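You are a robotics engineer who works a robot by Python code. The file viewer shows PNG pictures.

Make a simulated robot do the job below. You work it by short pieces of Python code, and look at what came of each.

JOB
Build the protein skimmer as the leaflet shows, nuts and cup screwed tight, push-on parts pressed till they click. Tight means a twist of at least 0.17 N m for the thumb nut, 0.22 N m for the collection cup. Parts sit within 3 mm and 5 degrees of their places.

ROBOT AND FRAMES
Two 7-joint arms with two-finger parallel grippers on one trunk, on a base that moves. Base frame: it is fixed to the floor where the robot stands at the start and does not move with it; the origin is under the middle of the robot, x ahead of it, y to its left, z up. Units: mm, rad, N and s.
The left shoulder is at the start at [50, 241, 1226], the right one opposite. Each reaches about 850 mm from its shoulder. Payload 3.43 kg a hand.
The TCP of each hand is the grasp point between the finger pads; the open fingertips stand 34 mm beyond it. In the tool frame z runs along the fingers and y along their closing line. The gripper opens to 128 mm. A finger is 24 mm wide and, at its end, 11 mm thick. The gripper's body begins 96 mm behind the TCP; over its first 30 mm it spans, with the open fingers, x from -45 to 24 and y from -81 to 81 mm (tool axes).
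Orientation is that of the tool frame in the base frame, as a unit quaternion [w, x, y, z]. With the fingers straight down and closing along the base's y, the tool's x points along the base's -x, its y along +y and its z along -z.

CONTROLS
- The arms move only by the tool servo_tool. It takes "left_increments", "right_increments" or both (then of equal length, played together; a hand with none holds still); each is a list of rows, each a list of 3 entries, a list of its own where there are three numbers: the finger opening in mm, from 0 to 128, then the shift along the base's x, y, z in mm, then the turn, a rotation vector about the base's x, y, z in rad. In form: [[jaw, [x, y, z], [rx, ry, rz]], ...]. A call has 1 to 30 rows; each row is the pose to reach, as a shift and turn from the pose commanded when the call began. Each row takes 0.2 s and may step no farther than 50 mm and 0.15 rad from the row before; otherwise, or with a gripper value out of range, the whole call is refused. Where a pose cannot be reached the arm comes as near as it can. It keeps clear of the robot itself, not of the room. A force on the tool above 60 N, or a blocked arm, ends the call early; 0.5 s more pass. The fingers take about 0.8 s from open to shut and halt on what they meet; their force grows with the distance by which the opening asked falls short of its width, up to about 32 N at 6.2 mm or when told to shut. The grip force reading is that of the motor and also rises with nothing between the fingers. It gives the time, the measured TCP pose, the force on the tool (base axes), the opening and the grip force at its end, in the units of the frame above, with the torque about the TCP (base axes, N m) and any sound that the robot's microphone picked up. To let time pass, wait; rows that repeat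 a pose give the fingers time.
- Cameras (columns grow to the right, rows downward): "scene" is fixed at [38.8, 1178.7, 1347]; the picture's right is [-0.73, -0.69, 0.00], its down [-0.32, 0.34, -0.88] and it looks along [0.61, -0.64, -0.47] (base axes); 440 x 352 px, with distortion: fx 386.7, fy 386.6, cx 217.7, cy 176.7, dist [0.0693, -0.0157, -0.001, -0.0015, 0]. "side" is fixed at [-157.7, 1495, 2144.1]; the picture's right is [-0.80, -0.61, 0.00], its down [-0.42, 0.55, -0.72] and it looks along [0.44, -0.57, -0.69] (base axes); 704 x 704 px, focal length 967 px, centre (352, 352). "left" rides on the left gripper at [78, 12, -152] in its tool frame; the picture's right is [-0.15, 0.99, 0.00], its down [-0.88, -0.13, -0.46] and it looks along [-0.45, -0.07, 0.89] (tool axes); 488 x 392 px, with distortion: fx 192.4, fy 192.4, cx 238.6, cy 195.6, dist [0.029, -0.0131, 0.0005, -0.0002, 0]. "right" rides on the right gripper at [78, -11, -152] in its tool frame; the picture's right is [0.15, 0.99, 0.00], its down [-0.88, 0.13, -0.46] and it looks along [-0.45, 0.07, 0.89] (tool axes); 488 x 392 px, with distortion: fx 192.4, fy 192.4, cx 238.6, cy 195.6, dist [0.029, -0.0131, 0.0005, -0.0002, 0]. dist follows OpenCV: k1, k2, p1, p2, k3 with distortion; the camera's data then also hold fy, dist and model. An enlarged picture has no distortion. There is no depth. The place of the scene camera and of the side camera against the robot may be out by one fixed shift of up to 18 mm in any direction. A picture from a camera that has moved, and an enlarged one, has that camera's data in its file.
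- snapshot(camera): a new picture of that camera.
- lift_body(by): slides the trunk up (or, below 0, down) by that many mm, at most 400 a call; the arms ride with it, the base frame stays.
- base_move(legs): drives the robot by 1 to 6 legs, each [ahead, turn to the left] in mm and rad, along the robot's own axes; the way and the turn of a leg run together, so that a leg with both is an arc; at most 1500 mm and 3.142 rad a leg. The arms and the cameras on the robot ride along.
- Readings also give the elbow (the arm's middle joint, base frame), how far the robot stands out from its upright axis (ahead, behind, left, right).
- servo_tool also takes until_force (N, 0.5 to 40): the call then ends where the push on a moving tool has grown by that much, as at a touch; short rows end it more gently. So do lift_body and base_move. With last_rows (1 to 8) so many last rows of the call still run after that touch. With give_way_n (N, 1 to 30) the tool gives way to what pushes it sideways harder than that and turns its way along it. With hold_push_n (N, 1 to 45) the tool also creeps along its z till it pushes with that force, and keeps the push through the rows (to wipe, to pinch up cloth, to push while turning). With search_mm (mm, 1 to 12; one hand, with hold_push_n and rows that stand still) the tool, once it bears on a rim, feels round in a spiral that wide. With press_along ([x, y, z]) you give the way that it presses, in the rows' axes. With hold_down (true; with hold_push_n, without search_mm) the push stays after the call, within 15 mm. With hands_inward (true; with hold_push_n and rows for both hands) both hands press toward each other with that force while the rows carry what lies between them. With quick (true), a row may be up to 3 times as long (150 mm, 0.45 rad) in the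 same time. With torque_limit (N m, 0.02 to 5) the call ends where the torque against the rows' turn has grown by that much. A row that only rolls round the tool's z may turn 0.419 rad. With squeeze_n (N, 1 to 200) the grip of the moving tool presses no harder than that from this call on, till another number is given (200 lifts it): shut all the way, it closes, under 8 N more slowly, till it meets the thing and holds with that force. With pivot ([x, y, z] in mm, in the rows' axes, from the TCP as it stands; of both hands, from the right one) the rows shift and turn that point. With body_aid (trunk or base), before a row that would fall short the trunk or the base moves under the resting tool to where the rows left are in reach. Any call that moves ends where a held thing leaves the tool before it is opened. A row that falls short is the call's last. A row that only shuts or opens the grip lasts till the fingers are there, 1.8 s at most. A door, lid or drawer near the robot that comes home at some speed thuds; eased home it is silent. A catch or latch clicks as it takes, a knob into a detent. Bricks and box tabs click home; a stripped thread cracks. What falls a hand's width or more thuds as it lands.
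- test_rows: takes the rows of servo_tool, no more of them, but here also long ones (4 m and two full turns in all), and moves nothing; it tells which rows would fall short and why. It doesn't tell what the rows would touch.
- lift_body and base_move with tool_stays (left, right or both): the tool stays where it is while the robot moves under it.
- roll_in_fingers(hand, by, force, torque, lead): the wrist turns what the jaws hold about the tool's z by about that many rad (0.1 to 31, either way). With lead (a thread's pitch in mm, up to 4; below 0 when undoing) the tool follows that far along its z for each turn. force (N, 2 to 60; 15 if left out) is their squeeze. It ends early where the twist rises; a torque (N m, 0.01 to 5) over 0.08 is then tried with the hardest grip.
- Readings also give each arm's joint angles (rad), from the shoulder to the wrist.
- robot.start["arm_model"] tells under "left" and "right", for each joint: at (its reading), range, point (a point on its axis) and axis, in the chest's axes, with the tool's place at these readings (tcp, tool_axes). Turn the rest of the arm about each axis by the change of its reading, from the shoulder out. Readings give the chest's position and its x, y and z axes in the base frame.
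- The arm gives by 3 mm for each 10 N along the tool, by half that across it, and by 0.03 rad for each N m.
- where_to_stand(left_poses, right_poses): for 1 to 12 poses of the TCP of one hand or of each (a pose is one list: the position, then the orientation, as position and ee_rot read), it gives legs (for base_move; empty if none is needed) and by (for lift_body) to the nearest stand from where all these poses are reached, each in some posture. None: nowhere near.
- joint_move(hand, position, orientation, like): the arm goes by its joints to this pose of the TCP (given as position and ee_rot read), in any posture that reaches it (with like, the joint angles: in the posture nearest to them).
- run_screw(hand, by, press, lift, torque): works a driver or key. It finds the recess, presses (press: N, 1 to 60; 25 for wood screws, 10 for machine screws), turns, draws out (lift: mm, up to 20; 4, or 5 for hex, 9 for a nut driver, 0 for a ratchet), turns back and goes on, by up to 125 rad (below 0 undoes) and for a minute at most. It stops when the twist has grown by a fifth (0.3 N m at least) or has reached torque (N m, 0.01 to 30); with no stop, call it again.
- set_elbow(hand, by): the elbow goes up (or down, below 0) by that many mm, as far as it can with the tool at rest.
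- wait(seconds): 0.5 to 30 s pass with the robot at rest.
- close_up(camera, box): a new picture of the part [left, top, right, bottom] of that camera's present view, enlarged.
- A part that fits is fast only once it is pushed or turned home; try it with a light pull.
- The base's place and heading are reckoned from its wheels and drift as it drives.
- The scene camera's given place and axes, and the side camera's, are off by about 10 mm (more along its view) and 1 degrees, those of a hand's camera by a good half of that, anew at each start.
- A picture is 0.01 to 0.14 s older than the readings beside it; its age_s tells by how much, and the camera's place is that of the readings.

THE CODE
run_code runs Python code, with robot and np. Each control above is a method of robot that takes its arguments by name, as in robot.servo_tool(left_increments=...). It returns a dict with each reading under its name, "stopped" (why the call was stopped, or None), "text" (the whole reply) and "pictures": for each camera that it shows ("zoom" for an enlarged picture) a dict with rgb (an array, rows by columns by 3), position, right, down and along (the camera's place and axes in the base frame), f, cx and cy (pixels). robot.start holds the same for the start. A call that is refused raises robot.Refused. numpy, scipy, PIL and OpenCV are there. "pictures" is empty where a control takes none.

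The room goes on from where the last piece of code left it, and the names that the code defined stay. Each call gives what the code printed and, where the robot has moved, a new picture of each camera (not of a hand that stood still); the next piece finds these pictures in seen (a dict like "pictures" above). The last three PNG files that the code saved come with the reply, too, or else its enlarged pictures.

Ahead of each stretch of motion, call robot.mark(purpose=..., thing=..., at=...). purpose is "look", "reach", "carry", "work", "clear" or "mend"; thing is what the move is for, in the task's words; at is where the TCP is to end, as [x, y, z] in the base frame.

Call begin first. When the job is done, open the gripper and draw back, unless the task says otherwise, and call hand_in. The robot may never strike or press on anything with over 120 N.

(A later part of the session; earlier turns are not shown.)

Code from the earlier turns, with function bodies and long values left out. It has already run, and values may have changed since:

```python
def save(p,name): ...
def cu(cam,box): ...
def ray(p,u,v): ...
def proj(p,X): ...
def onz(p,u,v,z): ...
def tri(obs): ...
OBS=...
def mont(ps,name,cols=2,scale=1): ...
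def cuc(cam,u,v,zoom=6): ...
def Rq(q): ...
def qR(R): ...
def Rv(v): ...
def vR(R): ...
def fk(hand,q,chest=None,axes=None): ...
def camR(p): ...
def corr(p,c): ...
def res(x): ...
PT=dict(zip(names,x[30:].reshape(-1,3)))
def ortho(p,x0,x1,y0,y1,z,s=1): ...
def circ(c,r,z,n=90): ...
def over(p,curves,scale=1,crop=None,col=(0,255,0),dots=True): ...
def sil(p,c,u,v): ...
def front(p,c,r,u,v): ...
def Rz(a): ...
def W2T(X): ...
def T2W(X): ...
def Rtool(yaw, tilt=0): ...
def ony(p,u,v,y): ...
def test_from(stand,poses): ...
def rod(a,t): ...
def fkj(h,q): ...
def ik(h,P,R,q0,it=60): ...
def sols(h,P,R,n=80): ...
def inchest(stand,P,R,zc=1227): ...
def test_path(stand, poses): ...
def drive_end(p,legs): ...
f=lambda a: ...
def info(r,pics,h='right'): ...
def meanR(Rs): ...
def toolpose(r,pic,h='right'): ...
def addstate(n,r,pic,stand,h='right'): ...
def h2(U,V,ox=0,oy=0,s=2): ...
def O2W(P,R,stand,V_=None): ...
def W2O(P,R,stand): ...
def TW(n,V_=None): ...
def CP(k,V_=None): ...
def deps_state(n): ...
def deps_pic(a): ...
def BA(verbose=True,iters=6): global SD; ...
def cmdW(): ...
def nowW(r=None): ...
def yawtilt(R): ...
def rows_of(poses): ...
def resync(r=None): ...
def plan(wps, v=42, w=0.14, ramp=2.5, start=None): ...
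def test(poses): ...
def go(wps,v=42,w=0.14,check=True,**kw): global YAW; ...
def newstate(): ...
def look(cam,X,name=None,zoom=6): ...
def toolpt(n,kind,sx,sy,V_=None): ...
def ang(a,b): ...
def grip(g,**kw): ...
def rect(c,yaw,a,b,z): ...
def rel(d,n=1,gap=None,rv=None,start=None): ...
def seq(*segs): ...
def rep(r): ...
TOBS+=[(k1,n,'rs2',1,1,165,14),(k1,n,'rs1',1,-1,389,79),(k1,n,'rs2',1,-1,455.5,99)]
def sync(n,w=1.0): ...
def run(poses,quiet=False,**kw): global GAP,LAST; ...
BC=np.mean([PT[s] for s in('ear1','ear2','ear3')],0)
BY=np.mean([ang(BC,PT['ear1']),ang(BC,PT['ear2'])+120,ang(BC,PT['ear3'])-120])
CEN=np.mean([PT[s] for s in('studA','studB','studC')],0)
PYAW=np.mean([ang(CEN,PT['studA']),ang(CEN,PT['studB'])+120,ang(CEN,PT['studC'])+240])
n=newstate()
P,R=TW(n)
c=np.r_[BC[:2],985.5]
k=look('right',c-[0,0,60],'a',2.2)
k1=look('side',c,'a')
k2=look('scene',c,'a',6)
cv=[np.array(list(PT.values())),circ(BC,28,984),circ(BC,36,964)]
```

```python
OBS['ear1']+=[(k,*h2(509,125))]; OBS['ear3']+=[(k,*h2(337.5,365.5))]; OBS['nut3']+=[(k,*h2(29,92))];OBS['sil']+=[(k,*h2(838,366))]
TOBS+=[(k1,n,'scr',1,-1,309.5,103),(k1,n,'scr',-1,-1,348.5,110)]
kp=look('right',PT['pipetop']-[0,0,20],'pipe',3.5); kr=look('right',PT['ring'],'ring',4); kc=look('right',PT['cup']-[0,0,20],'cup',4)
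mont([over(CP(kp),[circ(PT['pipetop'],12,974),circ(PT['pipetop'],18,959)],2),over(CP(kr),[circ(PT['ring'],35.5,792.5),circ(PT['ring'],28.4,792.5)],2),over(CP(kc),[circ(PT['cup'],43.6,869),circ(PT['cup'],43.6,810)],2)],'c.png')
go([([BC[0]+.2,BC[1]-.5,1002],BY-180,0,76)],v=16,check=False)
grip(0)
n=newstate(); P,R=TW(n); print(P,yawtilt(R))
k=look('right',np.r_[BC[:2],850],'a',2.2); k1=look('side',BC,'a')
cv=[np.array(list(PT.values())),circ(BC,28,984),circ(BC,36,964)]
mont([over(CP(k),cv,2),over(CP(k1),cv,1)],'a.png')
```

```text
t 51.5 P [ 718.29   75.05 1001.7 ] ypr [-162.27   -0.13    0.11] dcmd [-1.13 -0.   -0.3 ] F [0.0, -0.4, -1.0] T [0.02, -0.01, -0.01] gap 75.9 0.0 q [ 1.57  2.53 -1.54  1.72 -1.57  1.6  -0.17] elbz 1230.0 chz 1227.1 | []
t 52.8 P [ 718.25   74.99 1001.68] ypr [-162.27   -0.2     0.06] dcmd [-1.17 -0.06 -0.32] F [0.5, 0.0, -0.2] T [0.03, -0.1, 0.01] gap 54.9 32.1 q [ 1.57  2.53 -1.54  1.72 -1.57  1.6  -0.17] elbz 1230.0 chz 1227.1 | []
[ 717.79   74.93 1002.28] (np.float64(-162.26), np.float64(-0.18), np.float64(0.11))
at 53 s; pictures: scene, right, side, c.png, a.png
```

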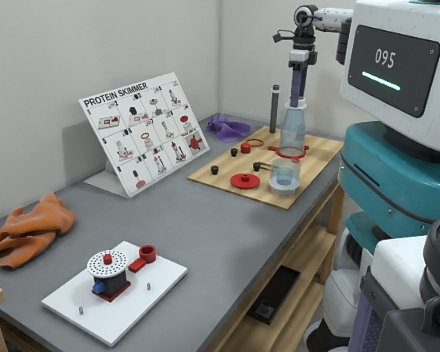

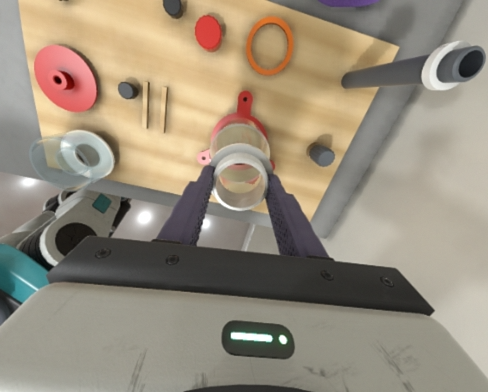

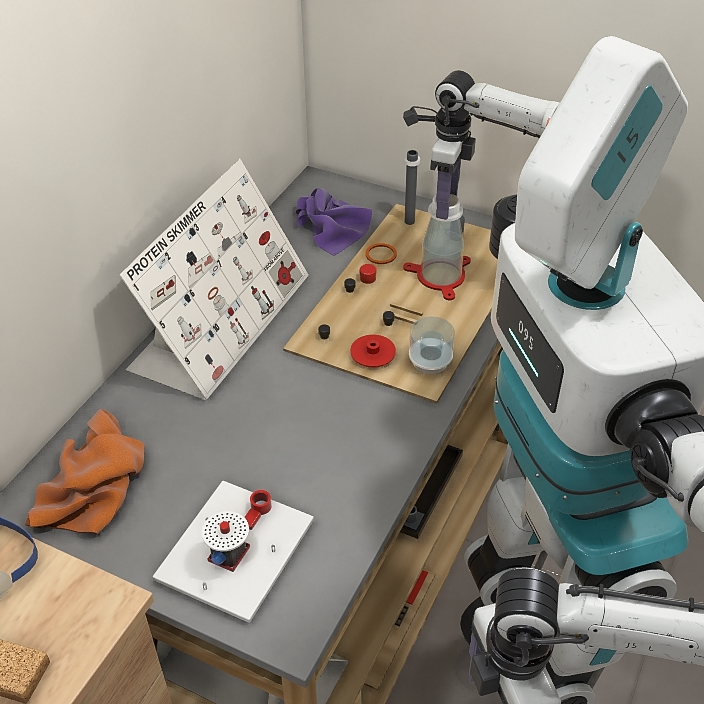

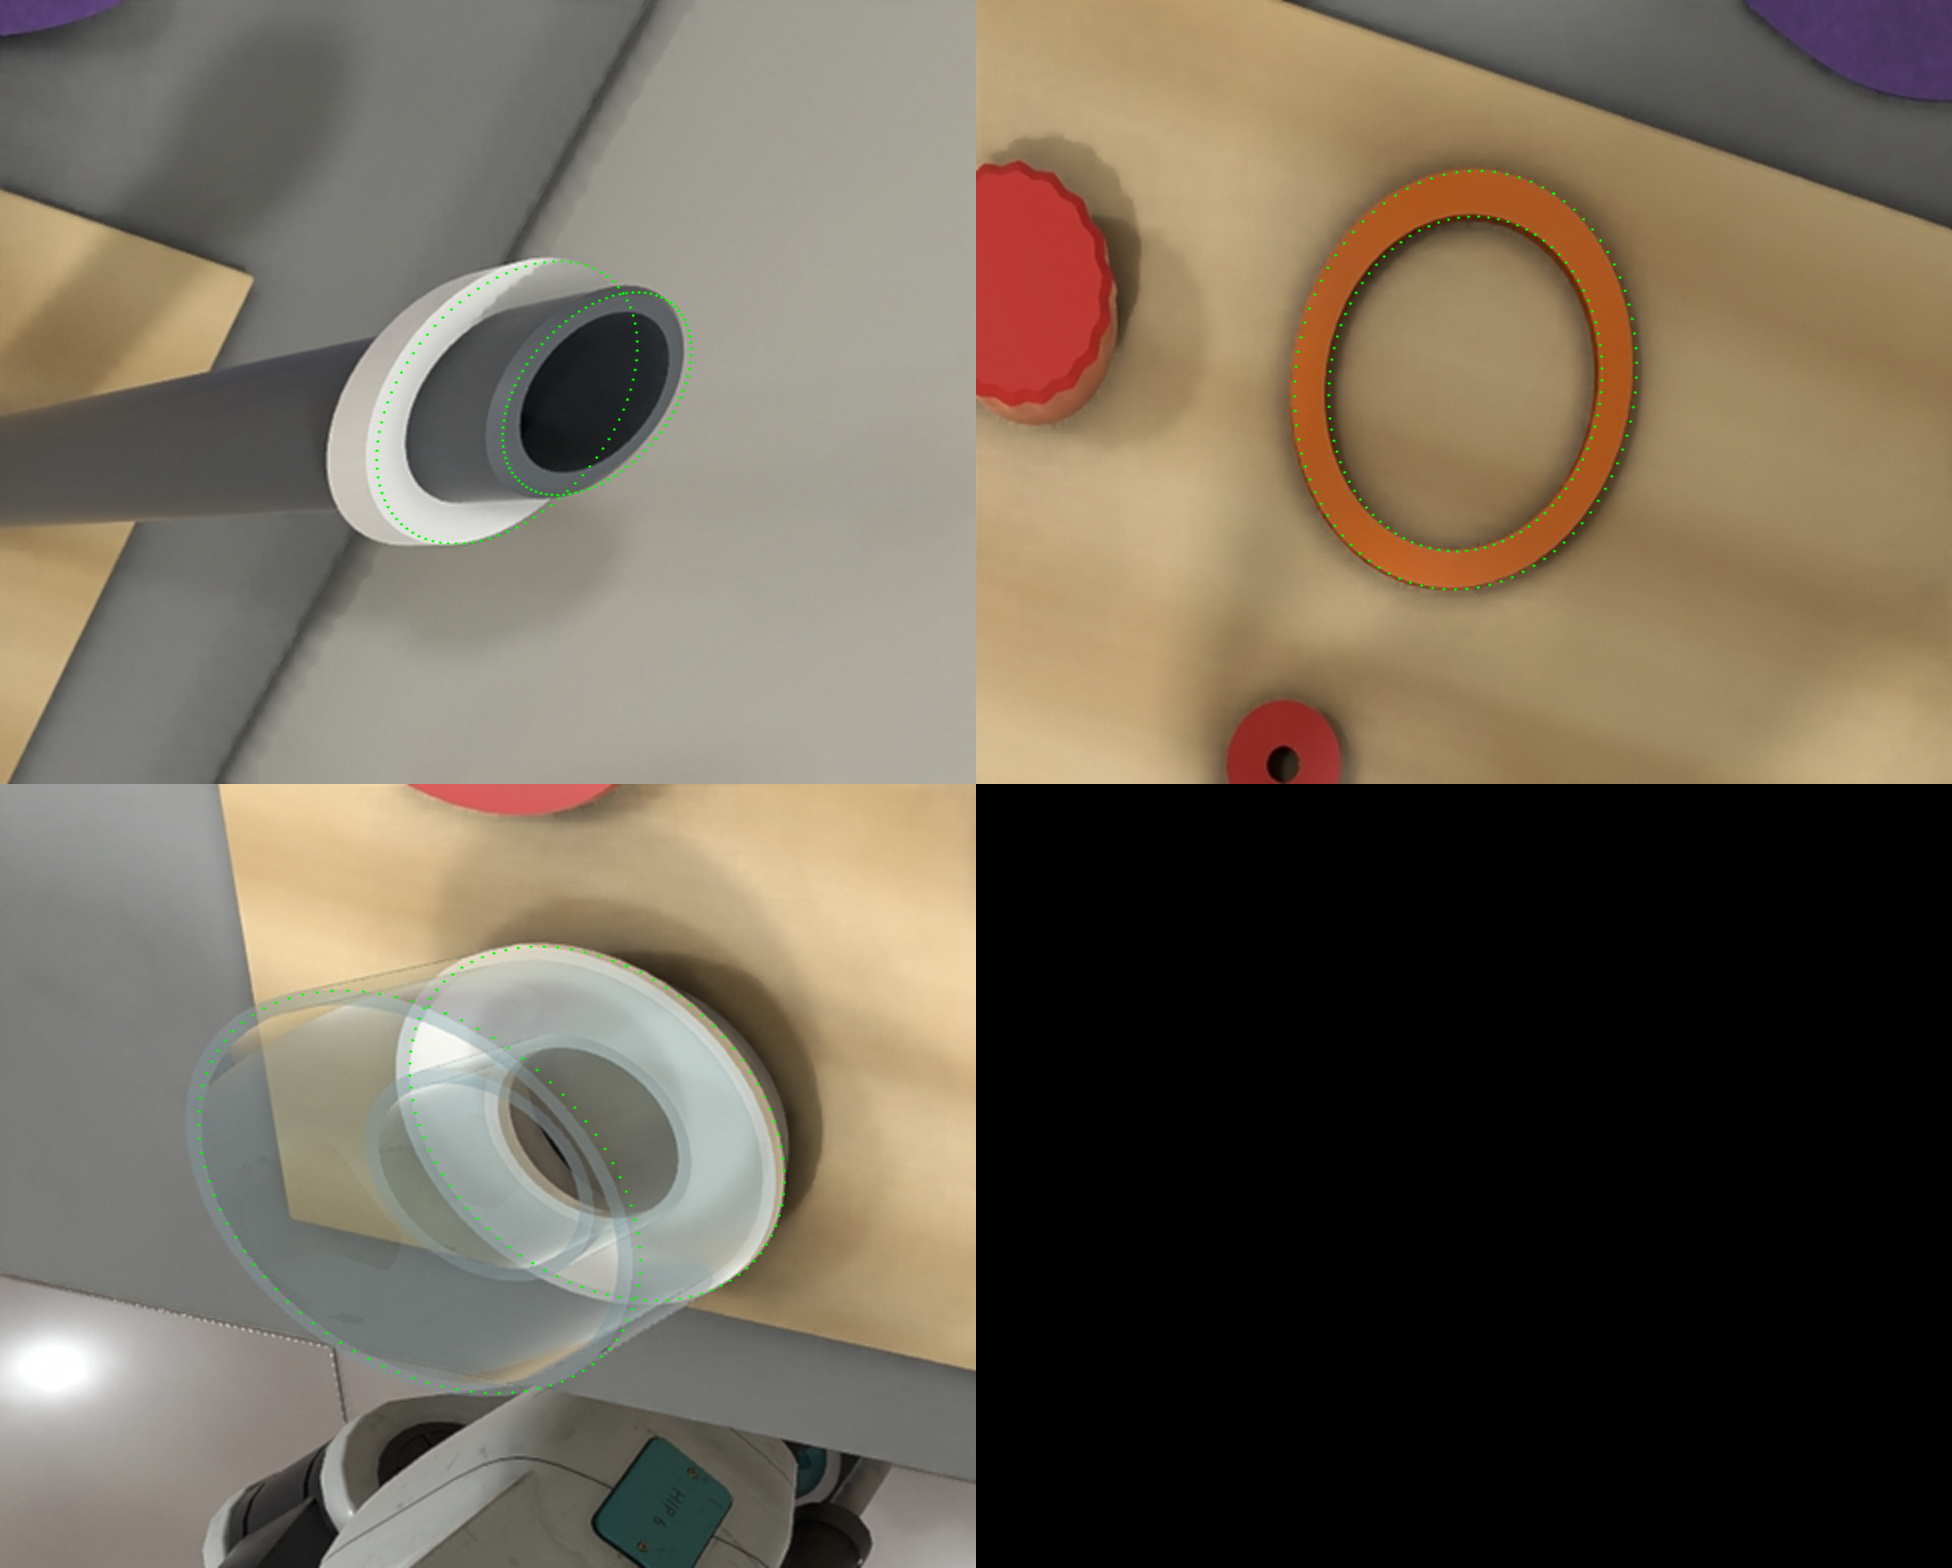

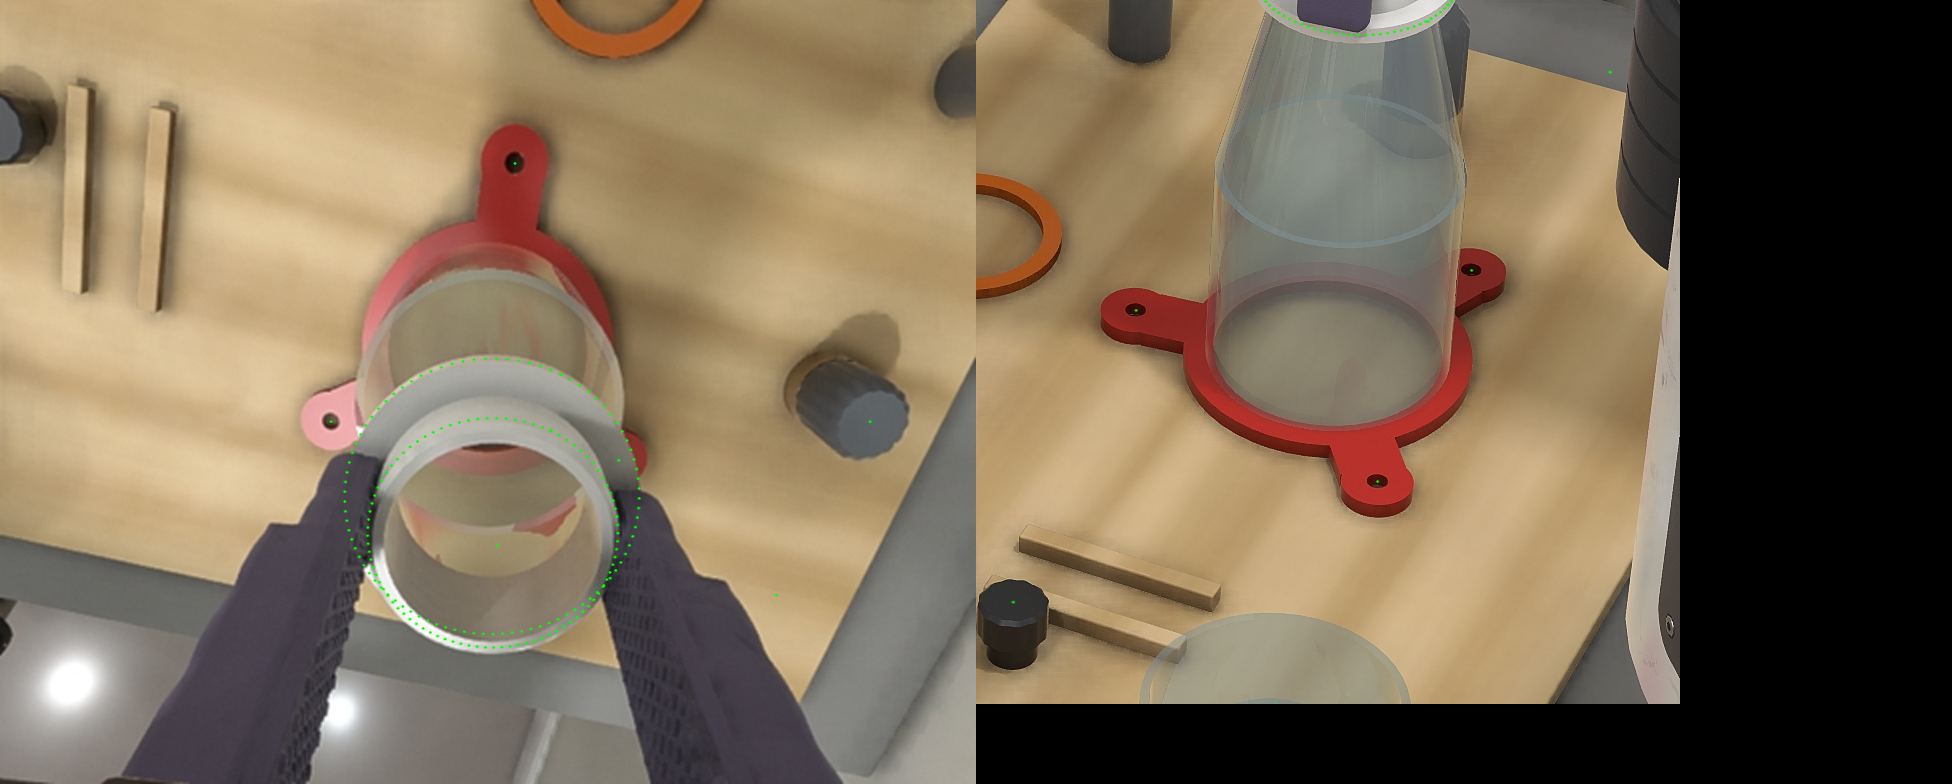

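```python
P,R=TW(n); EART=[R.T@(PT[e]-P) for e in('ear1','ear2','ear3')]; print(EART)
robot.mark(purpose='carry',thing='skimmer body',at=[float(CEN[0]),float(CEN[1]),1008])
off=Rtool(PYAW-180)@np.mean(EART,0); tg=CEN-off; print(tg)
go([([BC[0]+2,BC[1]+3,1050],BY-179,0,0),([770,220,1105],-145,0,0),([755,540,1112],-110,0,0),([tg[0]+.5,tg[1],1104],PYAW-180,0,0)],v=42)
n=newstate(); P,R=TW(n); print(P,yawtilt(R))
E=np.array([P+R@e for e in EART]); c=E.mean(0)
k=look('right',c,'a',2.6); k1=look('side',c-[0,0,20],'a',5); k2=look('scene',c-[0,0,20],'a',3.5)
cv=[np.array([PT[s] for s in('studA','studB','studC')]),E]
mont([over(CP(k),cv,2)],'a.png',1); mont([over(CP(k1),cv,1),over(CP(k2),cv,2)],'b.png')
```

```text
[array([ 74.82,  -0.61, 208.07]), array([-36.  ,  63.56, 207.84]), array([-36.14, -64.66, 207.58])]
[ 589.26  897.56 1017.15]
t 58.3 P [ 588.83  899.94 1103.17] ypr [-78.    -0.05  -0.12] dcmd [-0.93  2.38 -0.83] F [0.1, 0.6, -2.4] T [0.0, 0.06, -0.01] gap 54.9 31.7 q [ 1.74  0.11 -1.48  0.8  -1.52  1.77 -0.13] elbz 1277.6 chz 1224.2 | []
[ 588.57  899.55 1103.76] (np.float64(-77.98), np.float64(-0.04), np.float64(-0.06))
at 58 s; pictures: scene, right, side, a.png, b.png
```

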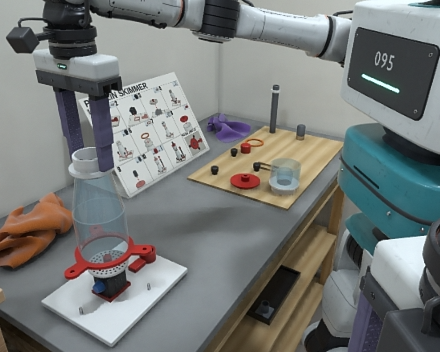

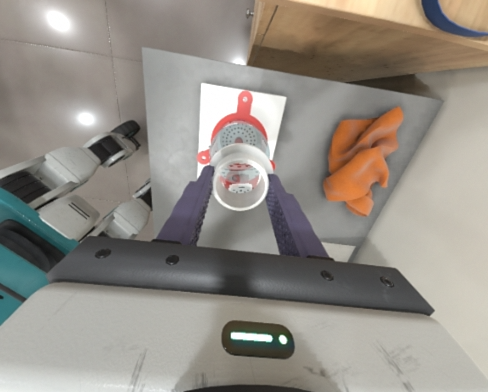

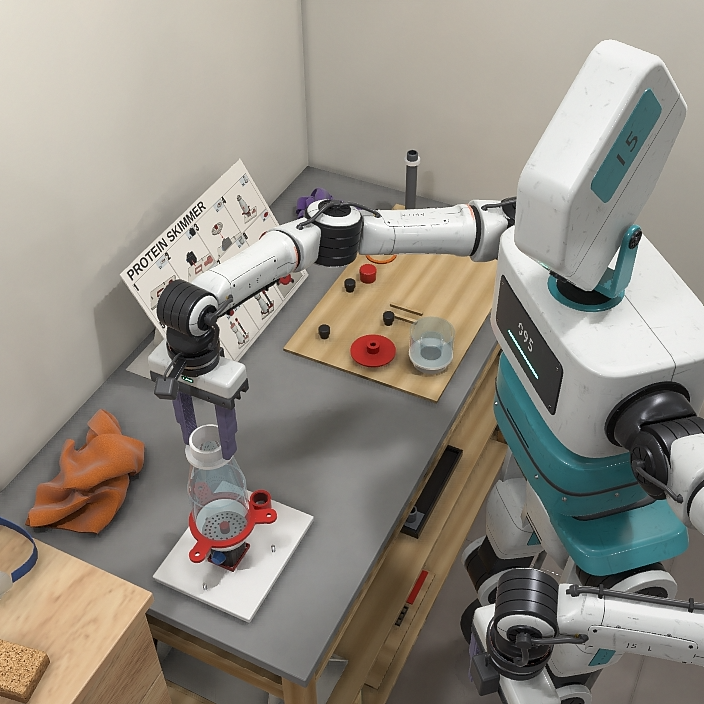

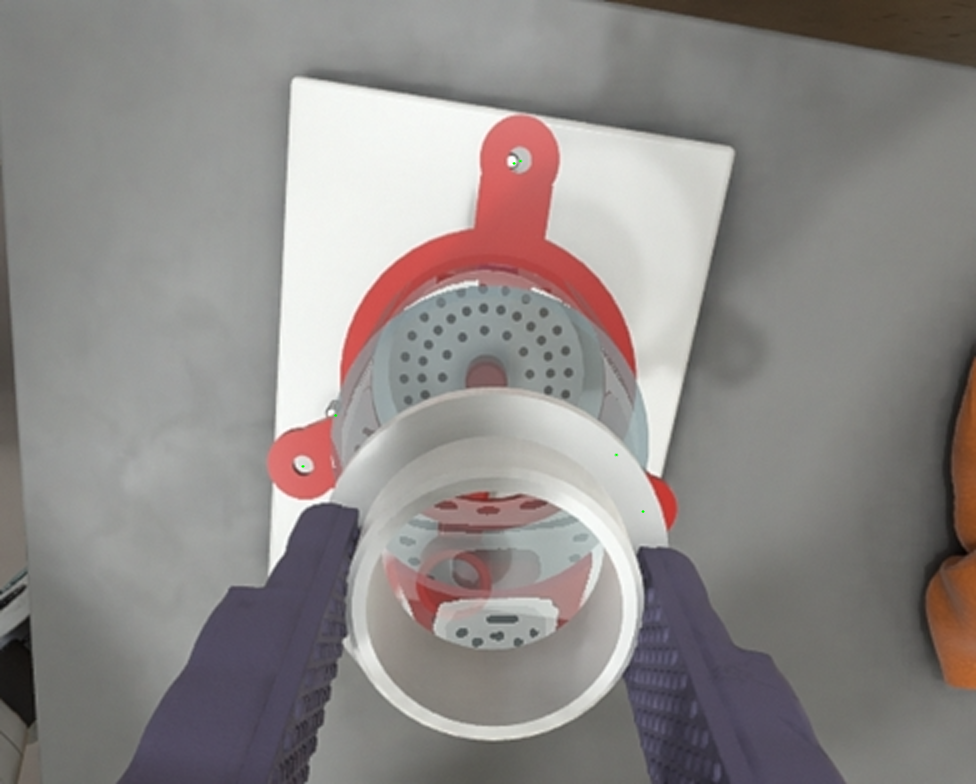

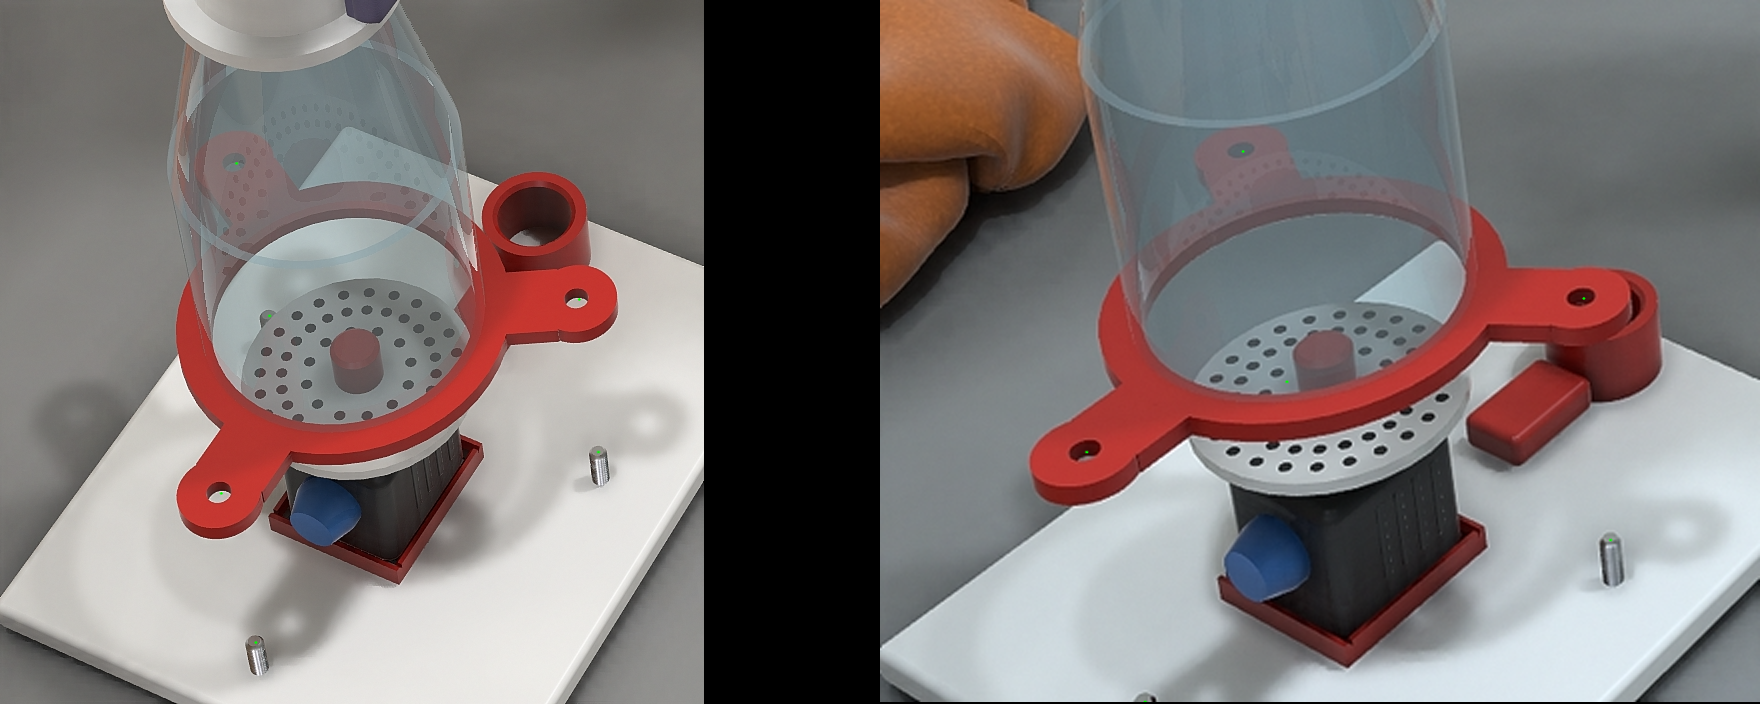

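```python
print(c-CEN)
r=run(seq(([0,-1.6,-8],1),([0,0,-60],6),([0,0,-9.5],2)))
n=newstate(); P,R=TW(n); print(P,yawtilt(R))
E=np.array([P+R@e for e in EART]); c=E.mean(0); print(c-CEN)
k=look('right',E[0],'a',6); k1=look('side',c,'a',6); k2=look('scene',c,'a',4)
ST=np.array([PT[s] for s in('studA','studB','studC')])
cv=[ST]+[circ(s,3.8,c[2],16) for s in ST]
mont([over(CP(k),cv,2)],'a.png',1); mont([over(CP(k1),cv,2)],'b.png',1);mont([over(CP(k2),cv,3)],'c.png',1)
```

```text
[-0.93  2.08 86.61]
t 60.5 P [ 588.76  896.33 1026.57] ypr [-77.99  -0.07  -0.12] dcmd [-1.    0.37  0.07] F [0.2, -0.4, -3.3] T [0.01, -0.02, 0.01] gap 54.9 31.8 q [ 1.62  0.17 -1.52  0.93 -1.57  1.65 -0.07] elbz 1239.6 chz 1224.2 | []
[ 588.13  896.16 1026.92] (np.float64(-77.98), np.float64(-0.06), np.float64(-0.06))
[-1.4  -1.23  9.77]
at 60 s; pictures: scene, right, side, a.png, b.png, c.png
```

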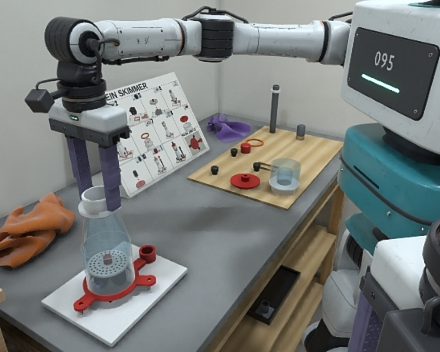

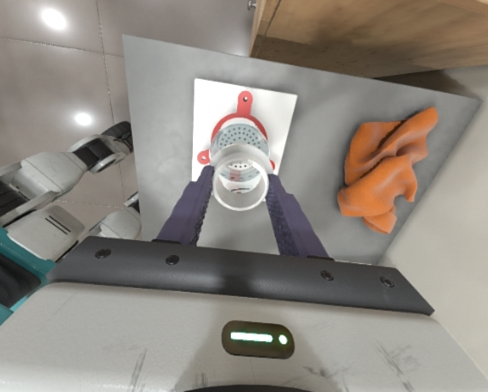

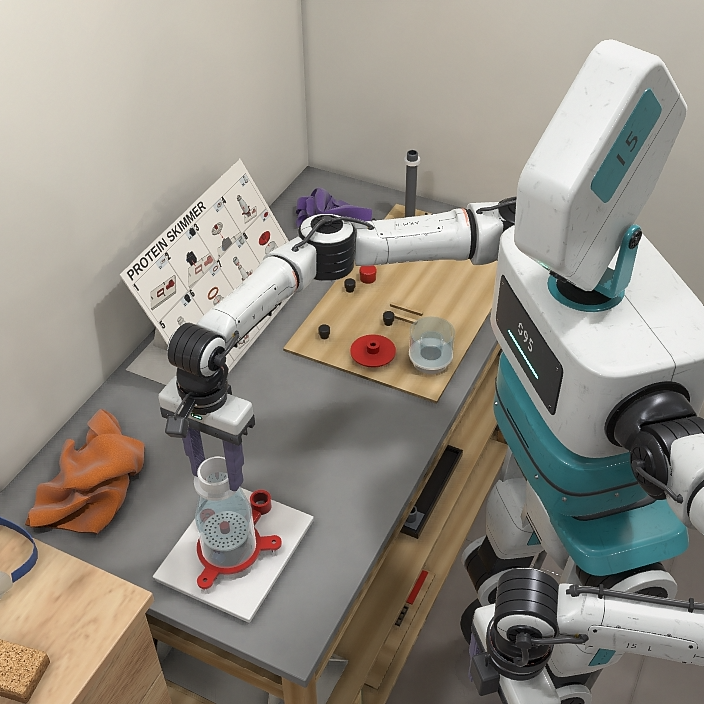

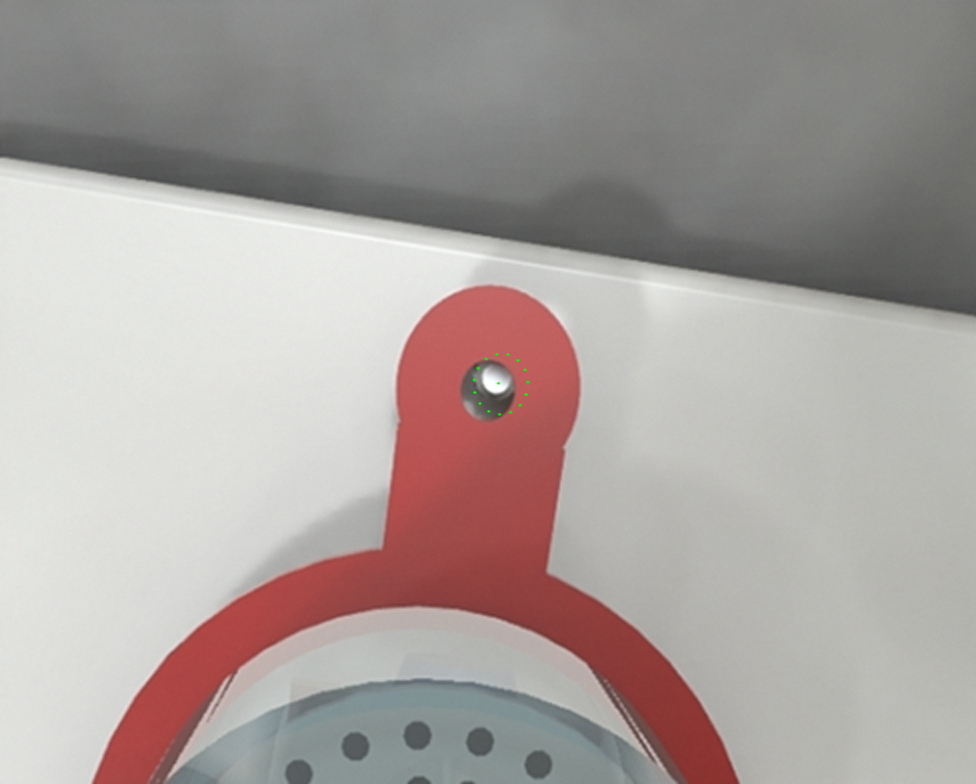

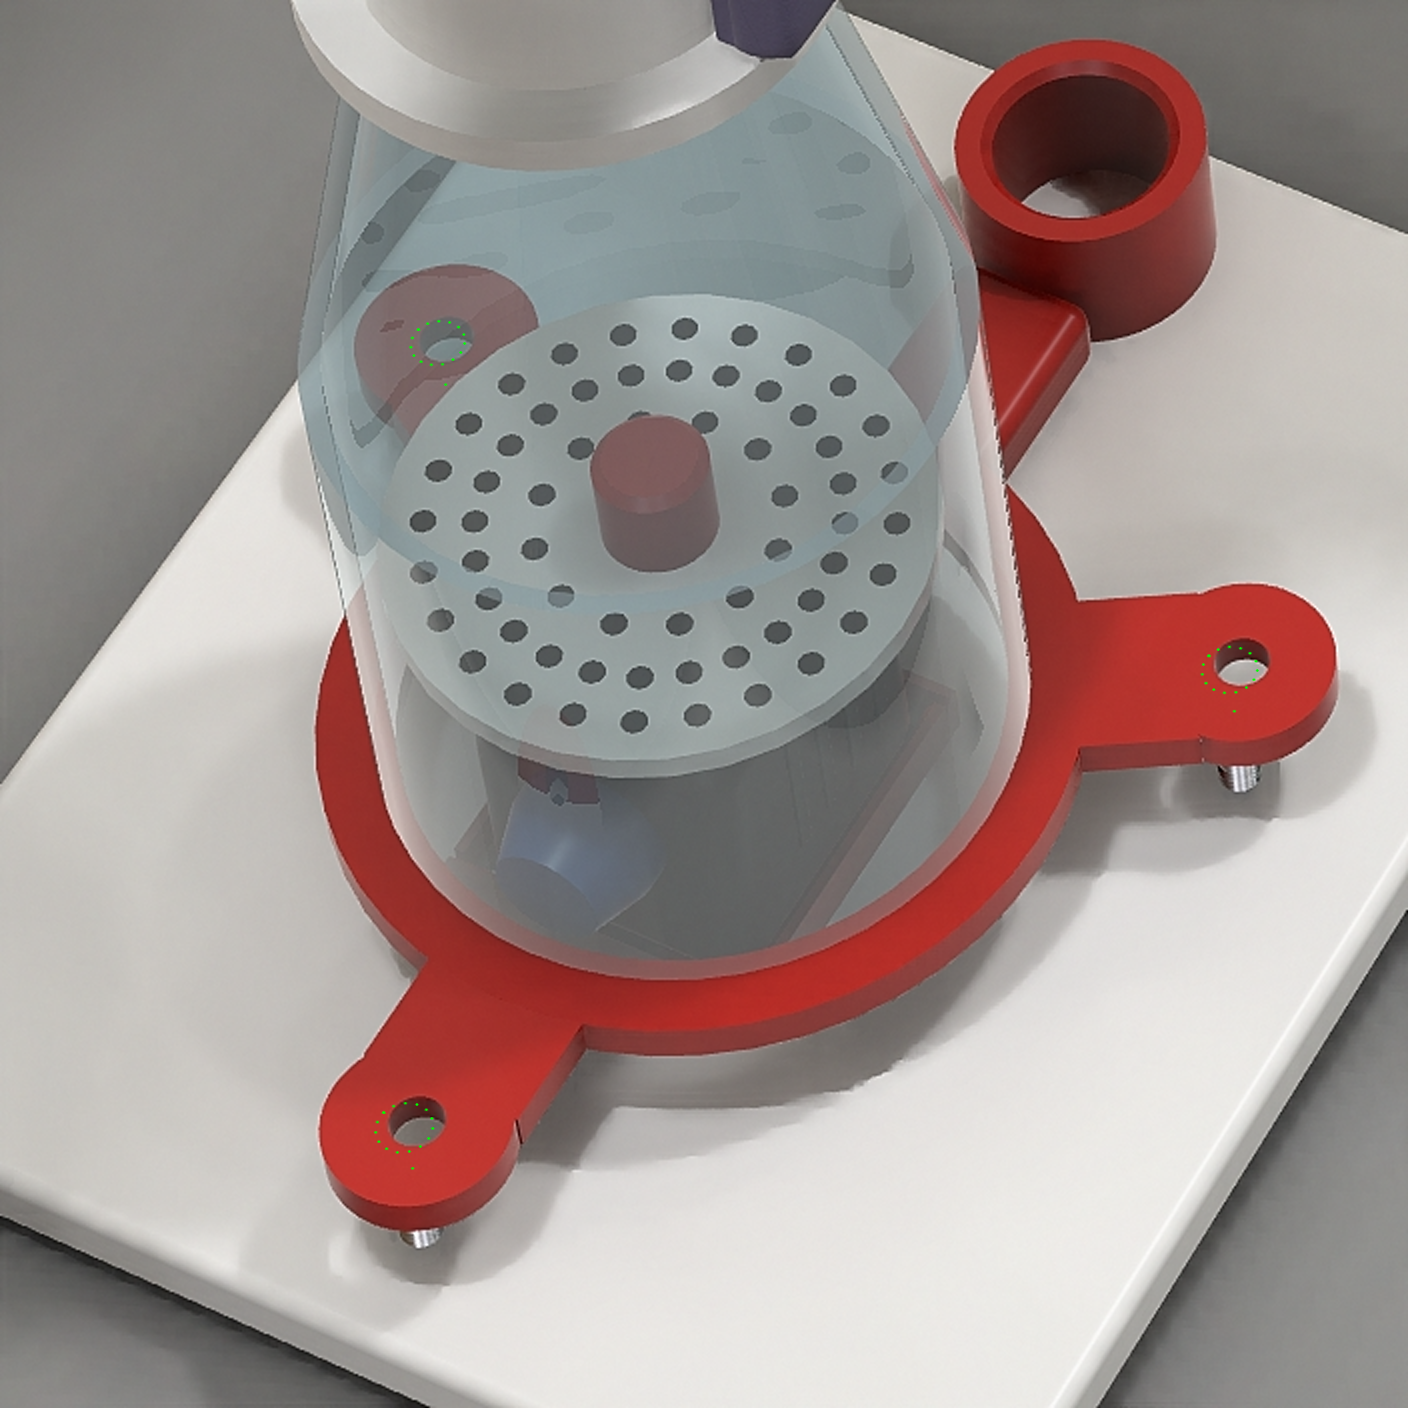

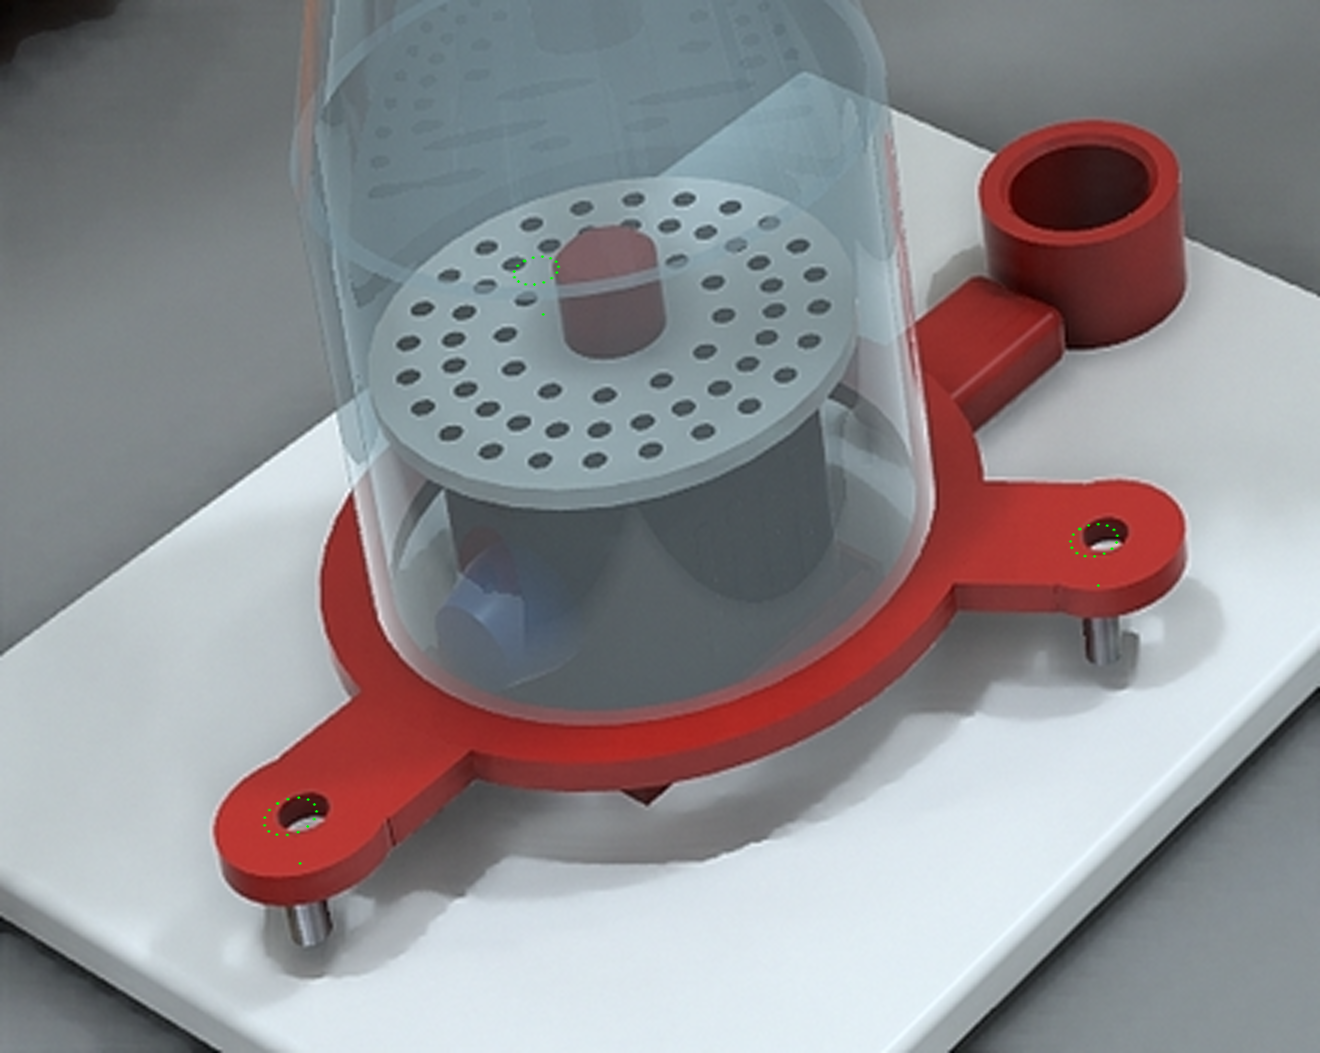

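```python
r=run(seq(([0.6,0.9,-1.5],1),([0,0,-21.5],9)),until_force=6)
n=newstate(); P,R=TW(n); print(P,yawtilt(R))
E=np.array([P+R@e for e in EART]); c=E.mean(0); print(c-CEN)
k1=look('side',c,'a',6); k2=look('scene',c,'a',4)
mont([over(CP(k1),[ST],1),over(CP(k2),[ST],2)],'b.png')
```

```text
t 63.2 P [ 589.21  898.06 1007.86] ypr [-78.    -0.04  -0.07] dcmd [-1.15  1.2   0.01] F [1.2, -0.2, 0.2] T [0.03, -0.08, -0.01] gap 54.9 32.3 q [ 1.59  0.16 -1.53  0.92 -1.58  1.61 -0.08] elbz 1230.9 chz 1224.2 | ["stopped in row 10 (right hand): the force on the tool changed by as much as was asked; the commanded pose now lies on the row's line, as far along as the tool got"]
[ 588.66  897.53 1007.89] (np.float64(-78.01), np.float64(-0.03), np.float64(-0.01))
[-0.64  0.09 -9.26]
at 63 s; pictures: scene, right, side, b.png
```

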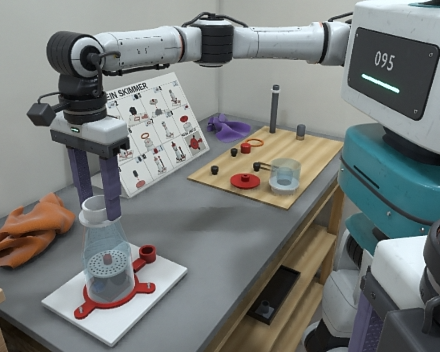

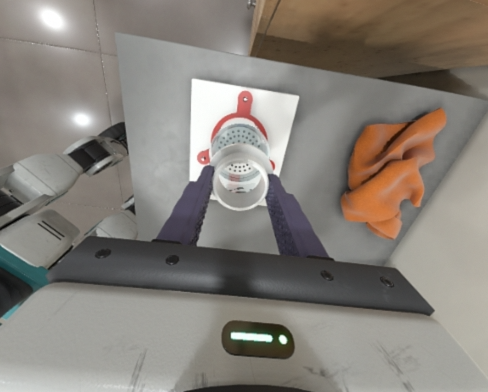

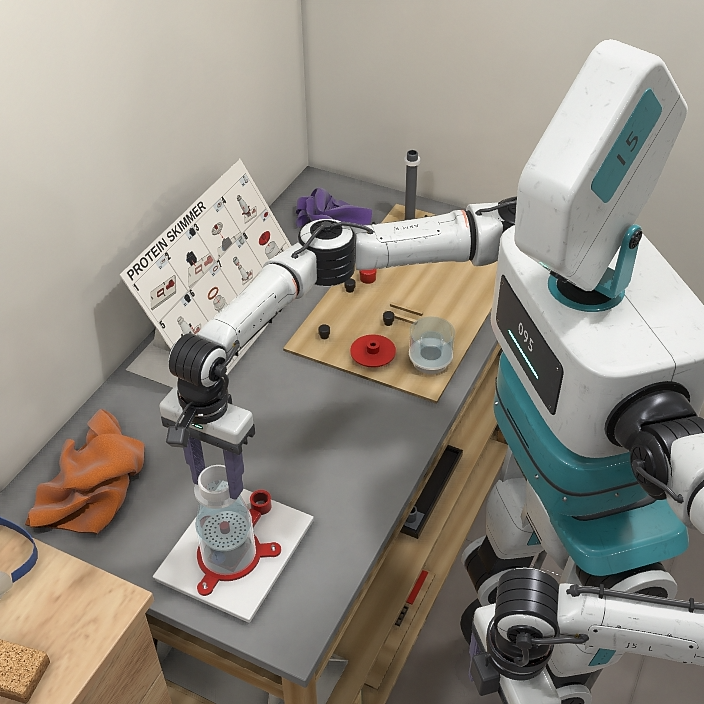

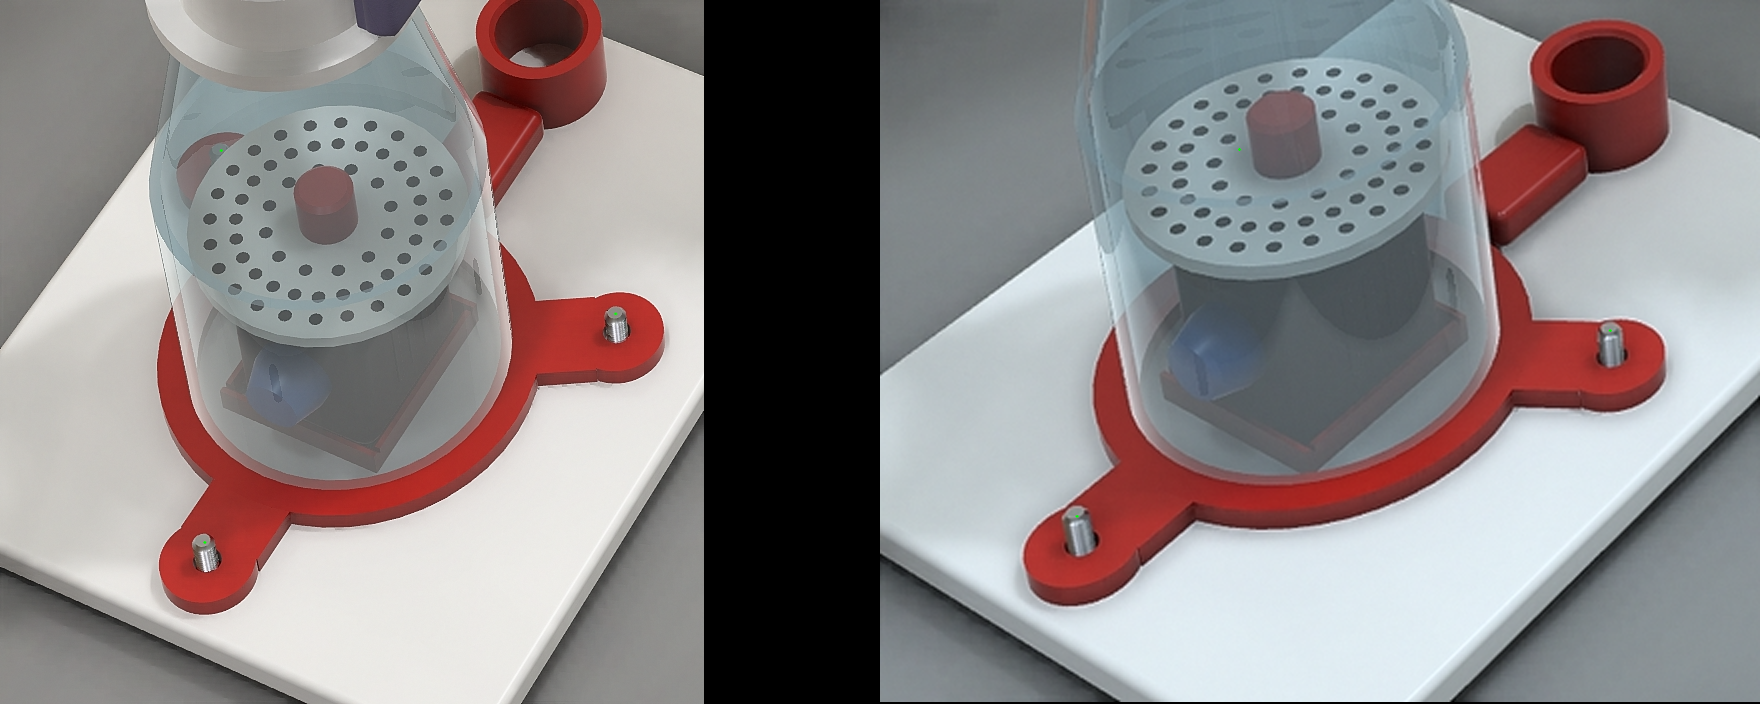

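```python
def boxpts(x0,x1,y0,y1,z0,z1,s=3):
    g=np.stack(np.meshgrid(*[np.linspace(a,b,int(abs(b-a)/s)+2) for a,b in((x0,x1),(y0,y1),(z0,z1))],indexing='ij'),-1)
    m=np.ones(g.shape[:3],bool); m[1:-1,1:-1,1:-1]=False; return g[m]
def gripper(g):
    f=[boxpts(-12,12,g/2,g/2+11.5,4,34,2),boxpts(-12.5,12.5,g/2,g/2+17,-84,4,2),boxpts(-14,14,g/2,g/2+19.5,-96,-84)]
    f=np.vstack(f); f=np.vstack([f,f*[1,-1,1]])
    b=np.vstack([boxpts(-24,24,-70,70,-142,-96),boxpts(-45,-23,-32,32,-148,-100),boxpts(66,102,-30,5,-184,-148)]+[circ([0,0],38,z,60) for z in range(-236,-140,6)])
    return f,b
prof=np.array([[45,800],[45,883],[28.5,958],[28.5,964],[36,964],[36,971],[28,971],[28,992],[0,992]],float)
profd=np.vstack([np.linspace(prof[i],prof[i+1],40) for i in range(len(prof)-1)])
from scipy.spatial import cKDTree
ptree=cKDTree(profd)
def clear(X):
    rz=np.c_[np.linalg.norm(X[:,:2]-CEN[:2],axis=1),X[:,2]]; d=ptree.query(rz)[0]
    inside=(rz[:,1]<992)&(rz[:,0]<np.interp(rz[:,1],prof[:-1,1]+np.arange(8)*1e-3,prof[:-1,0])); return (d*np.where(inside,-1,1)).min()
s=PT['studA']; y0=ang(s,CEN)
for t in (0,10,15,20,25):
    out=[]
    for ph in (0,30,45,55,65,75,90):
        R=Rtool(y0+ph,t); P=np.r_[s[:2],818]-R@[0,0,25]
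        out.append([round(clear(P+X@R.T),1) for X in gripper(32)])
    print(t,np.array(out).T.tolist())
kk=[cuc('side',580,520,2.5),cuc('scene',380,240,2),cuc('right',60,200,2.2),cuc('left',100,60,2.2)]
mont([kk[0]],'a.png',1); mont([kk[1],kk[2],kk[3]],'b.png',2,2)
```

```text
0 [[18.6, 6.8, -1.2, -4.3, -6.1, -6.0, -4.0], [-2.8, -11.8, -9.9, -13.9, -24.8, -30.2, -27.7]]
10 [[17.8, 6.7, 1.4, -1.4, -4.1, -5.1, -4.0], [17.9, 8.4, 2.4, 0.7, -3.4, -15.2, -27.5]]
15 [[17.3, 6.1, 0.9, -1.3, -3.1, -4.6, -4.0], [29.6, 20.2, 13.0, 9.1, 6.5, -4.8, -22.6]]
20 [[16.9, 5.8, 1.0, -1.7, -2.1, -3.8, -4.0], [40.7, 31.6, 23.8, 18.8, 14.3, 5.4, -12.9]]
25 [[16.5, 5.4, 0.2, -1.7, -2.0, -3.0, -4.1], [52.0, 42.6, 34.4, 28.9, 23.3, 15.3, -3.2]]
at 63 s; pictures: a.png, b.png
```

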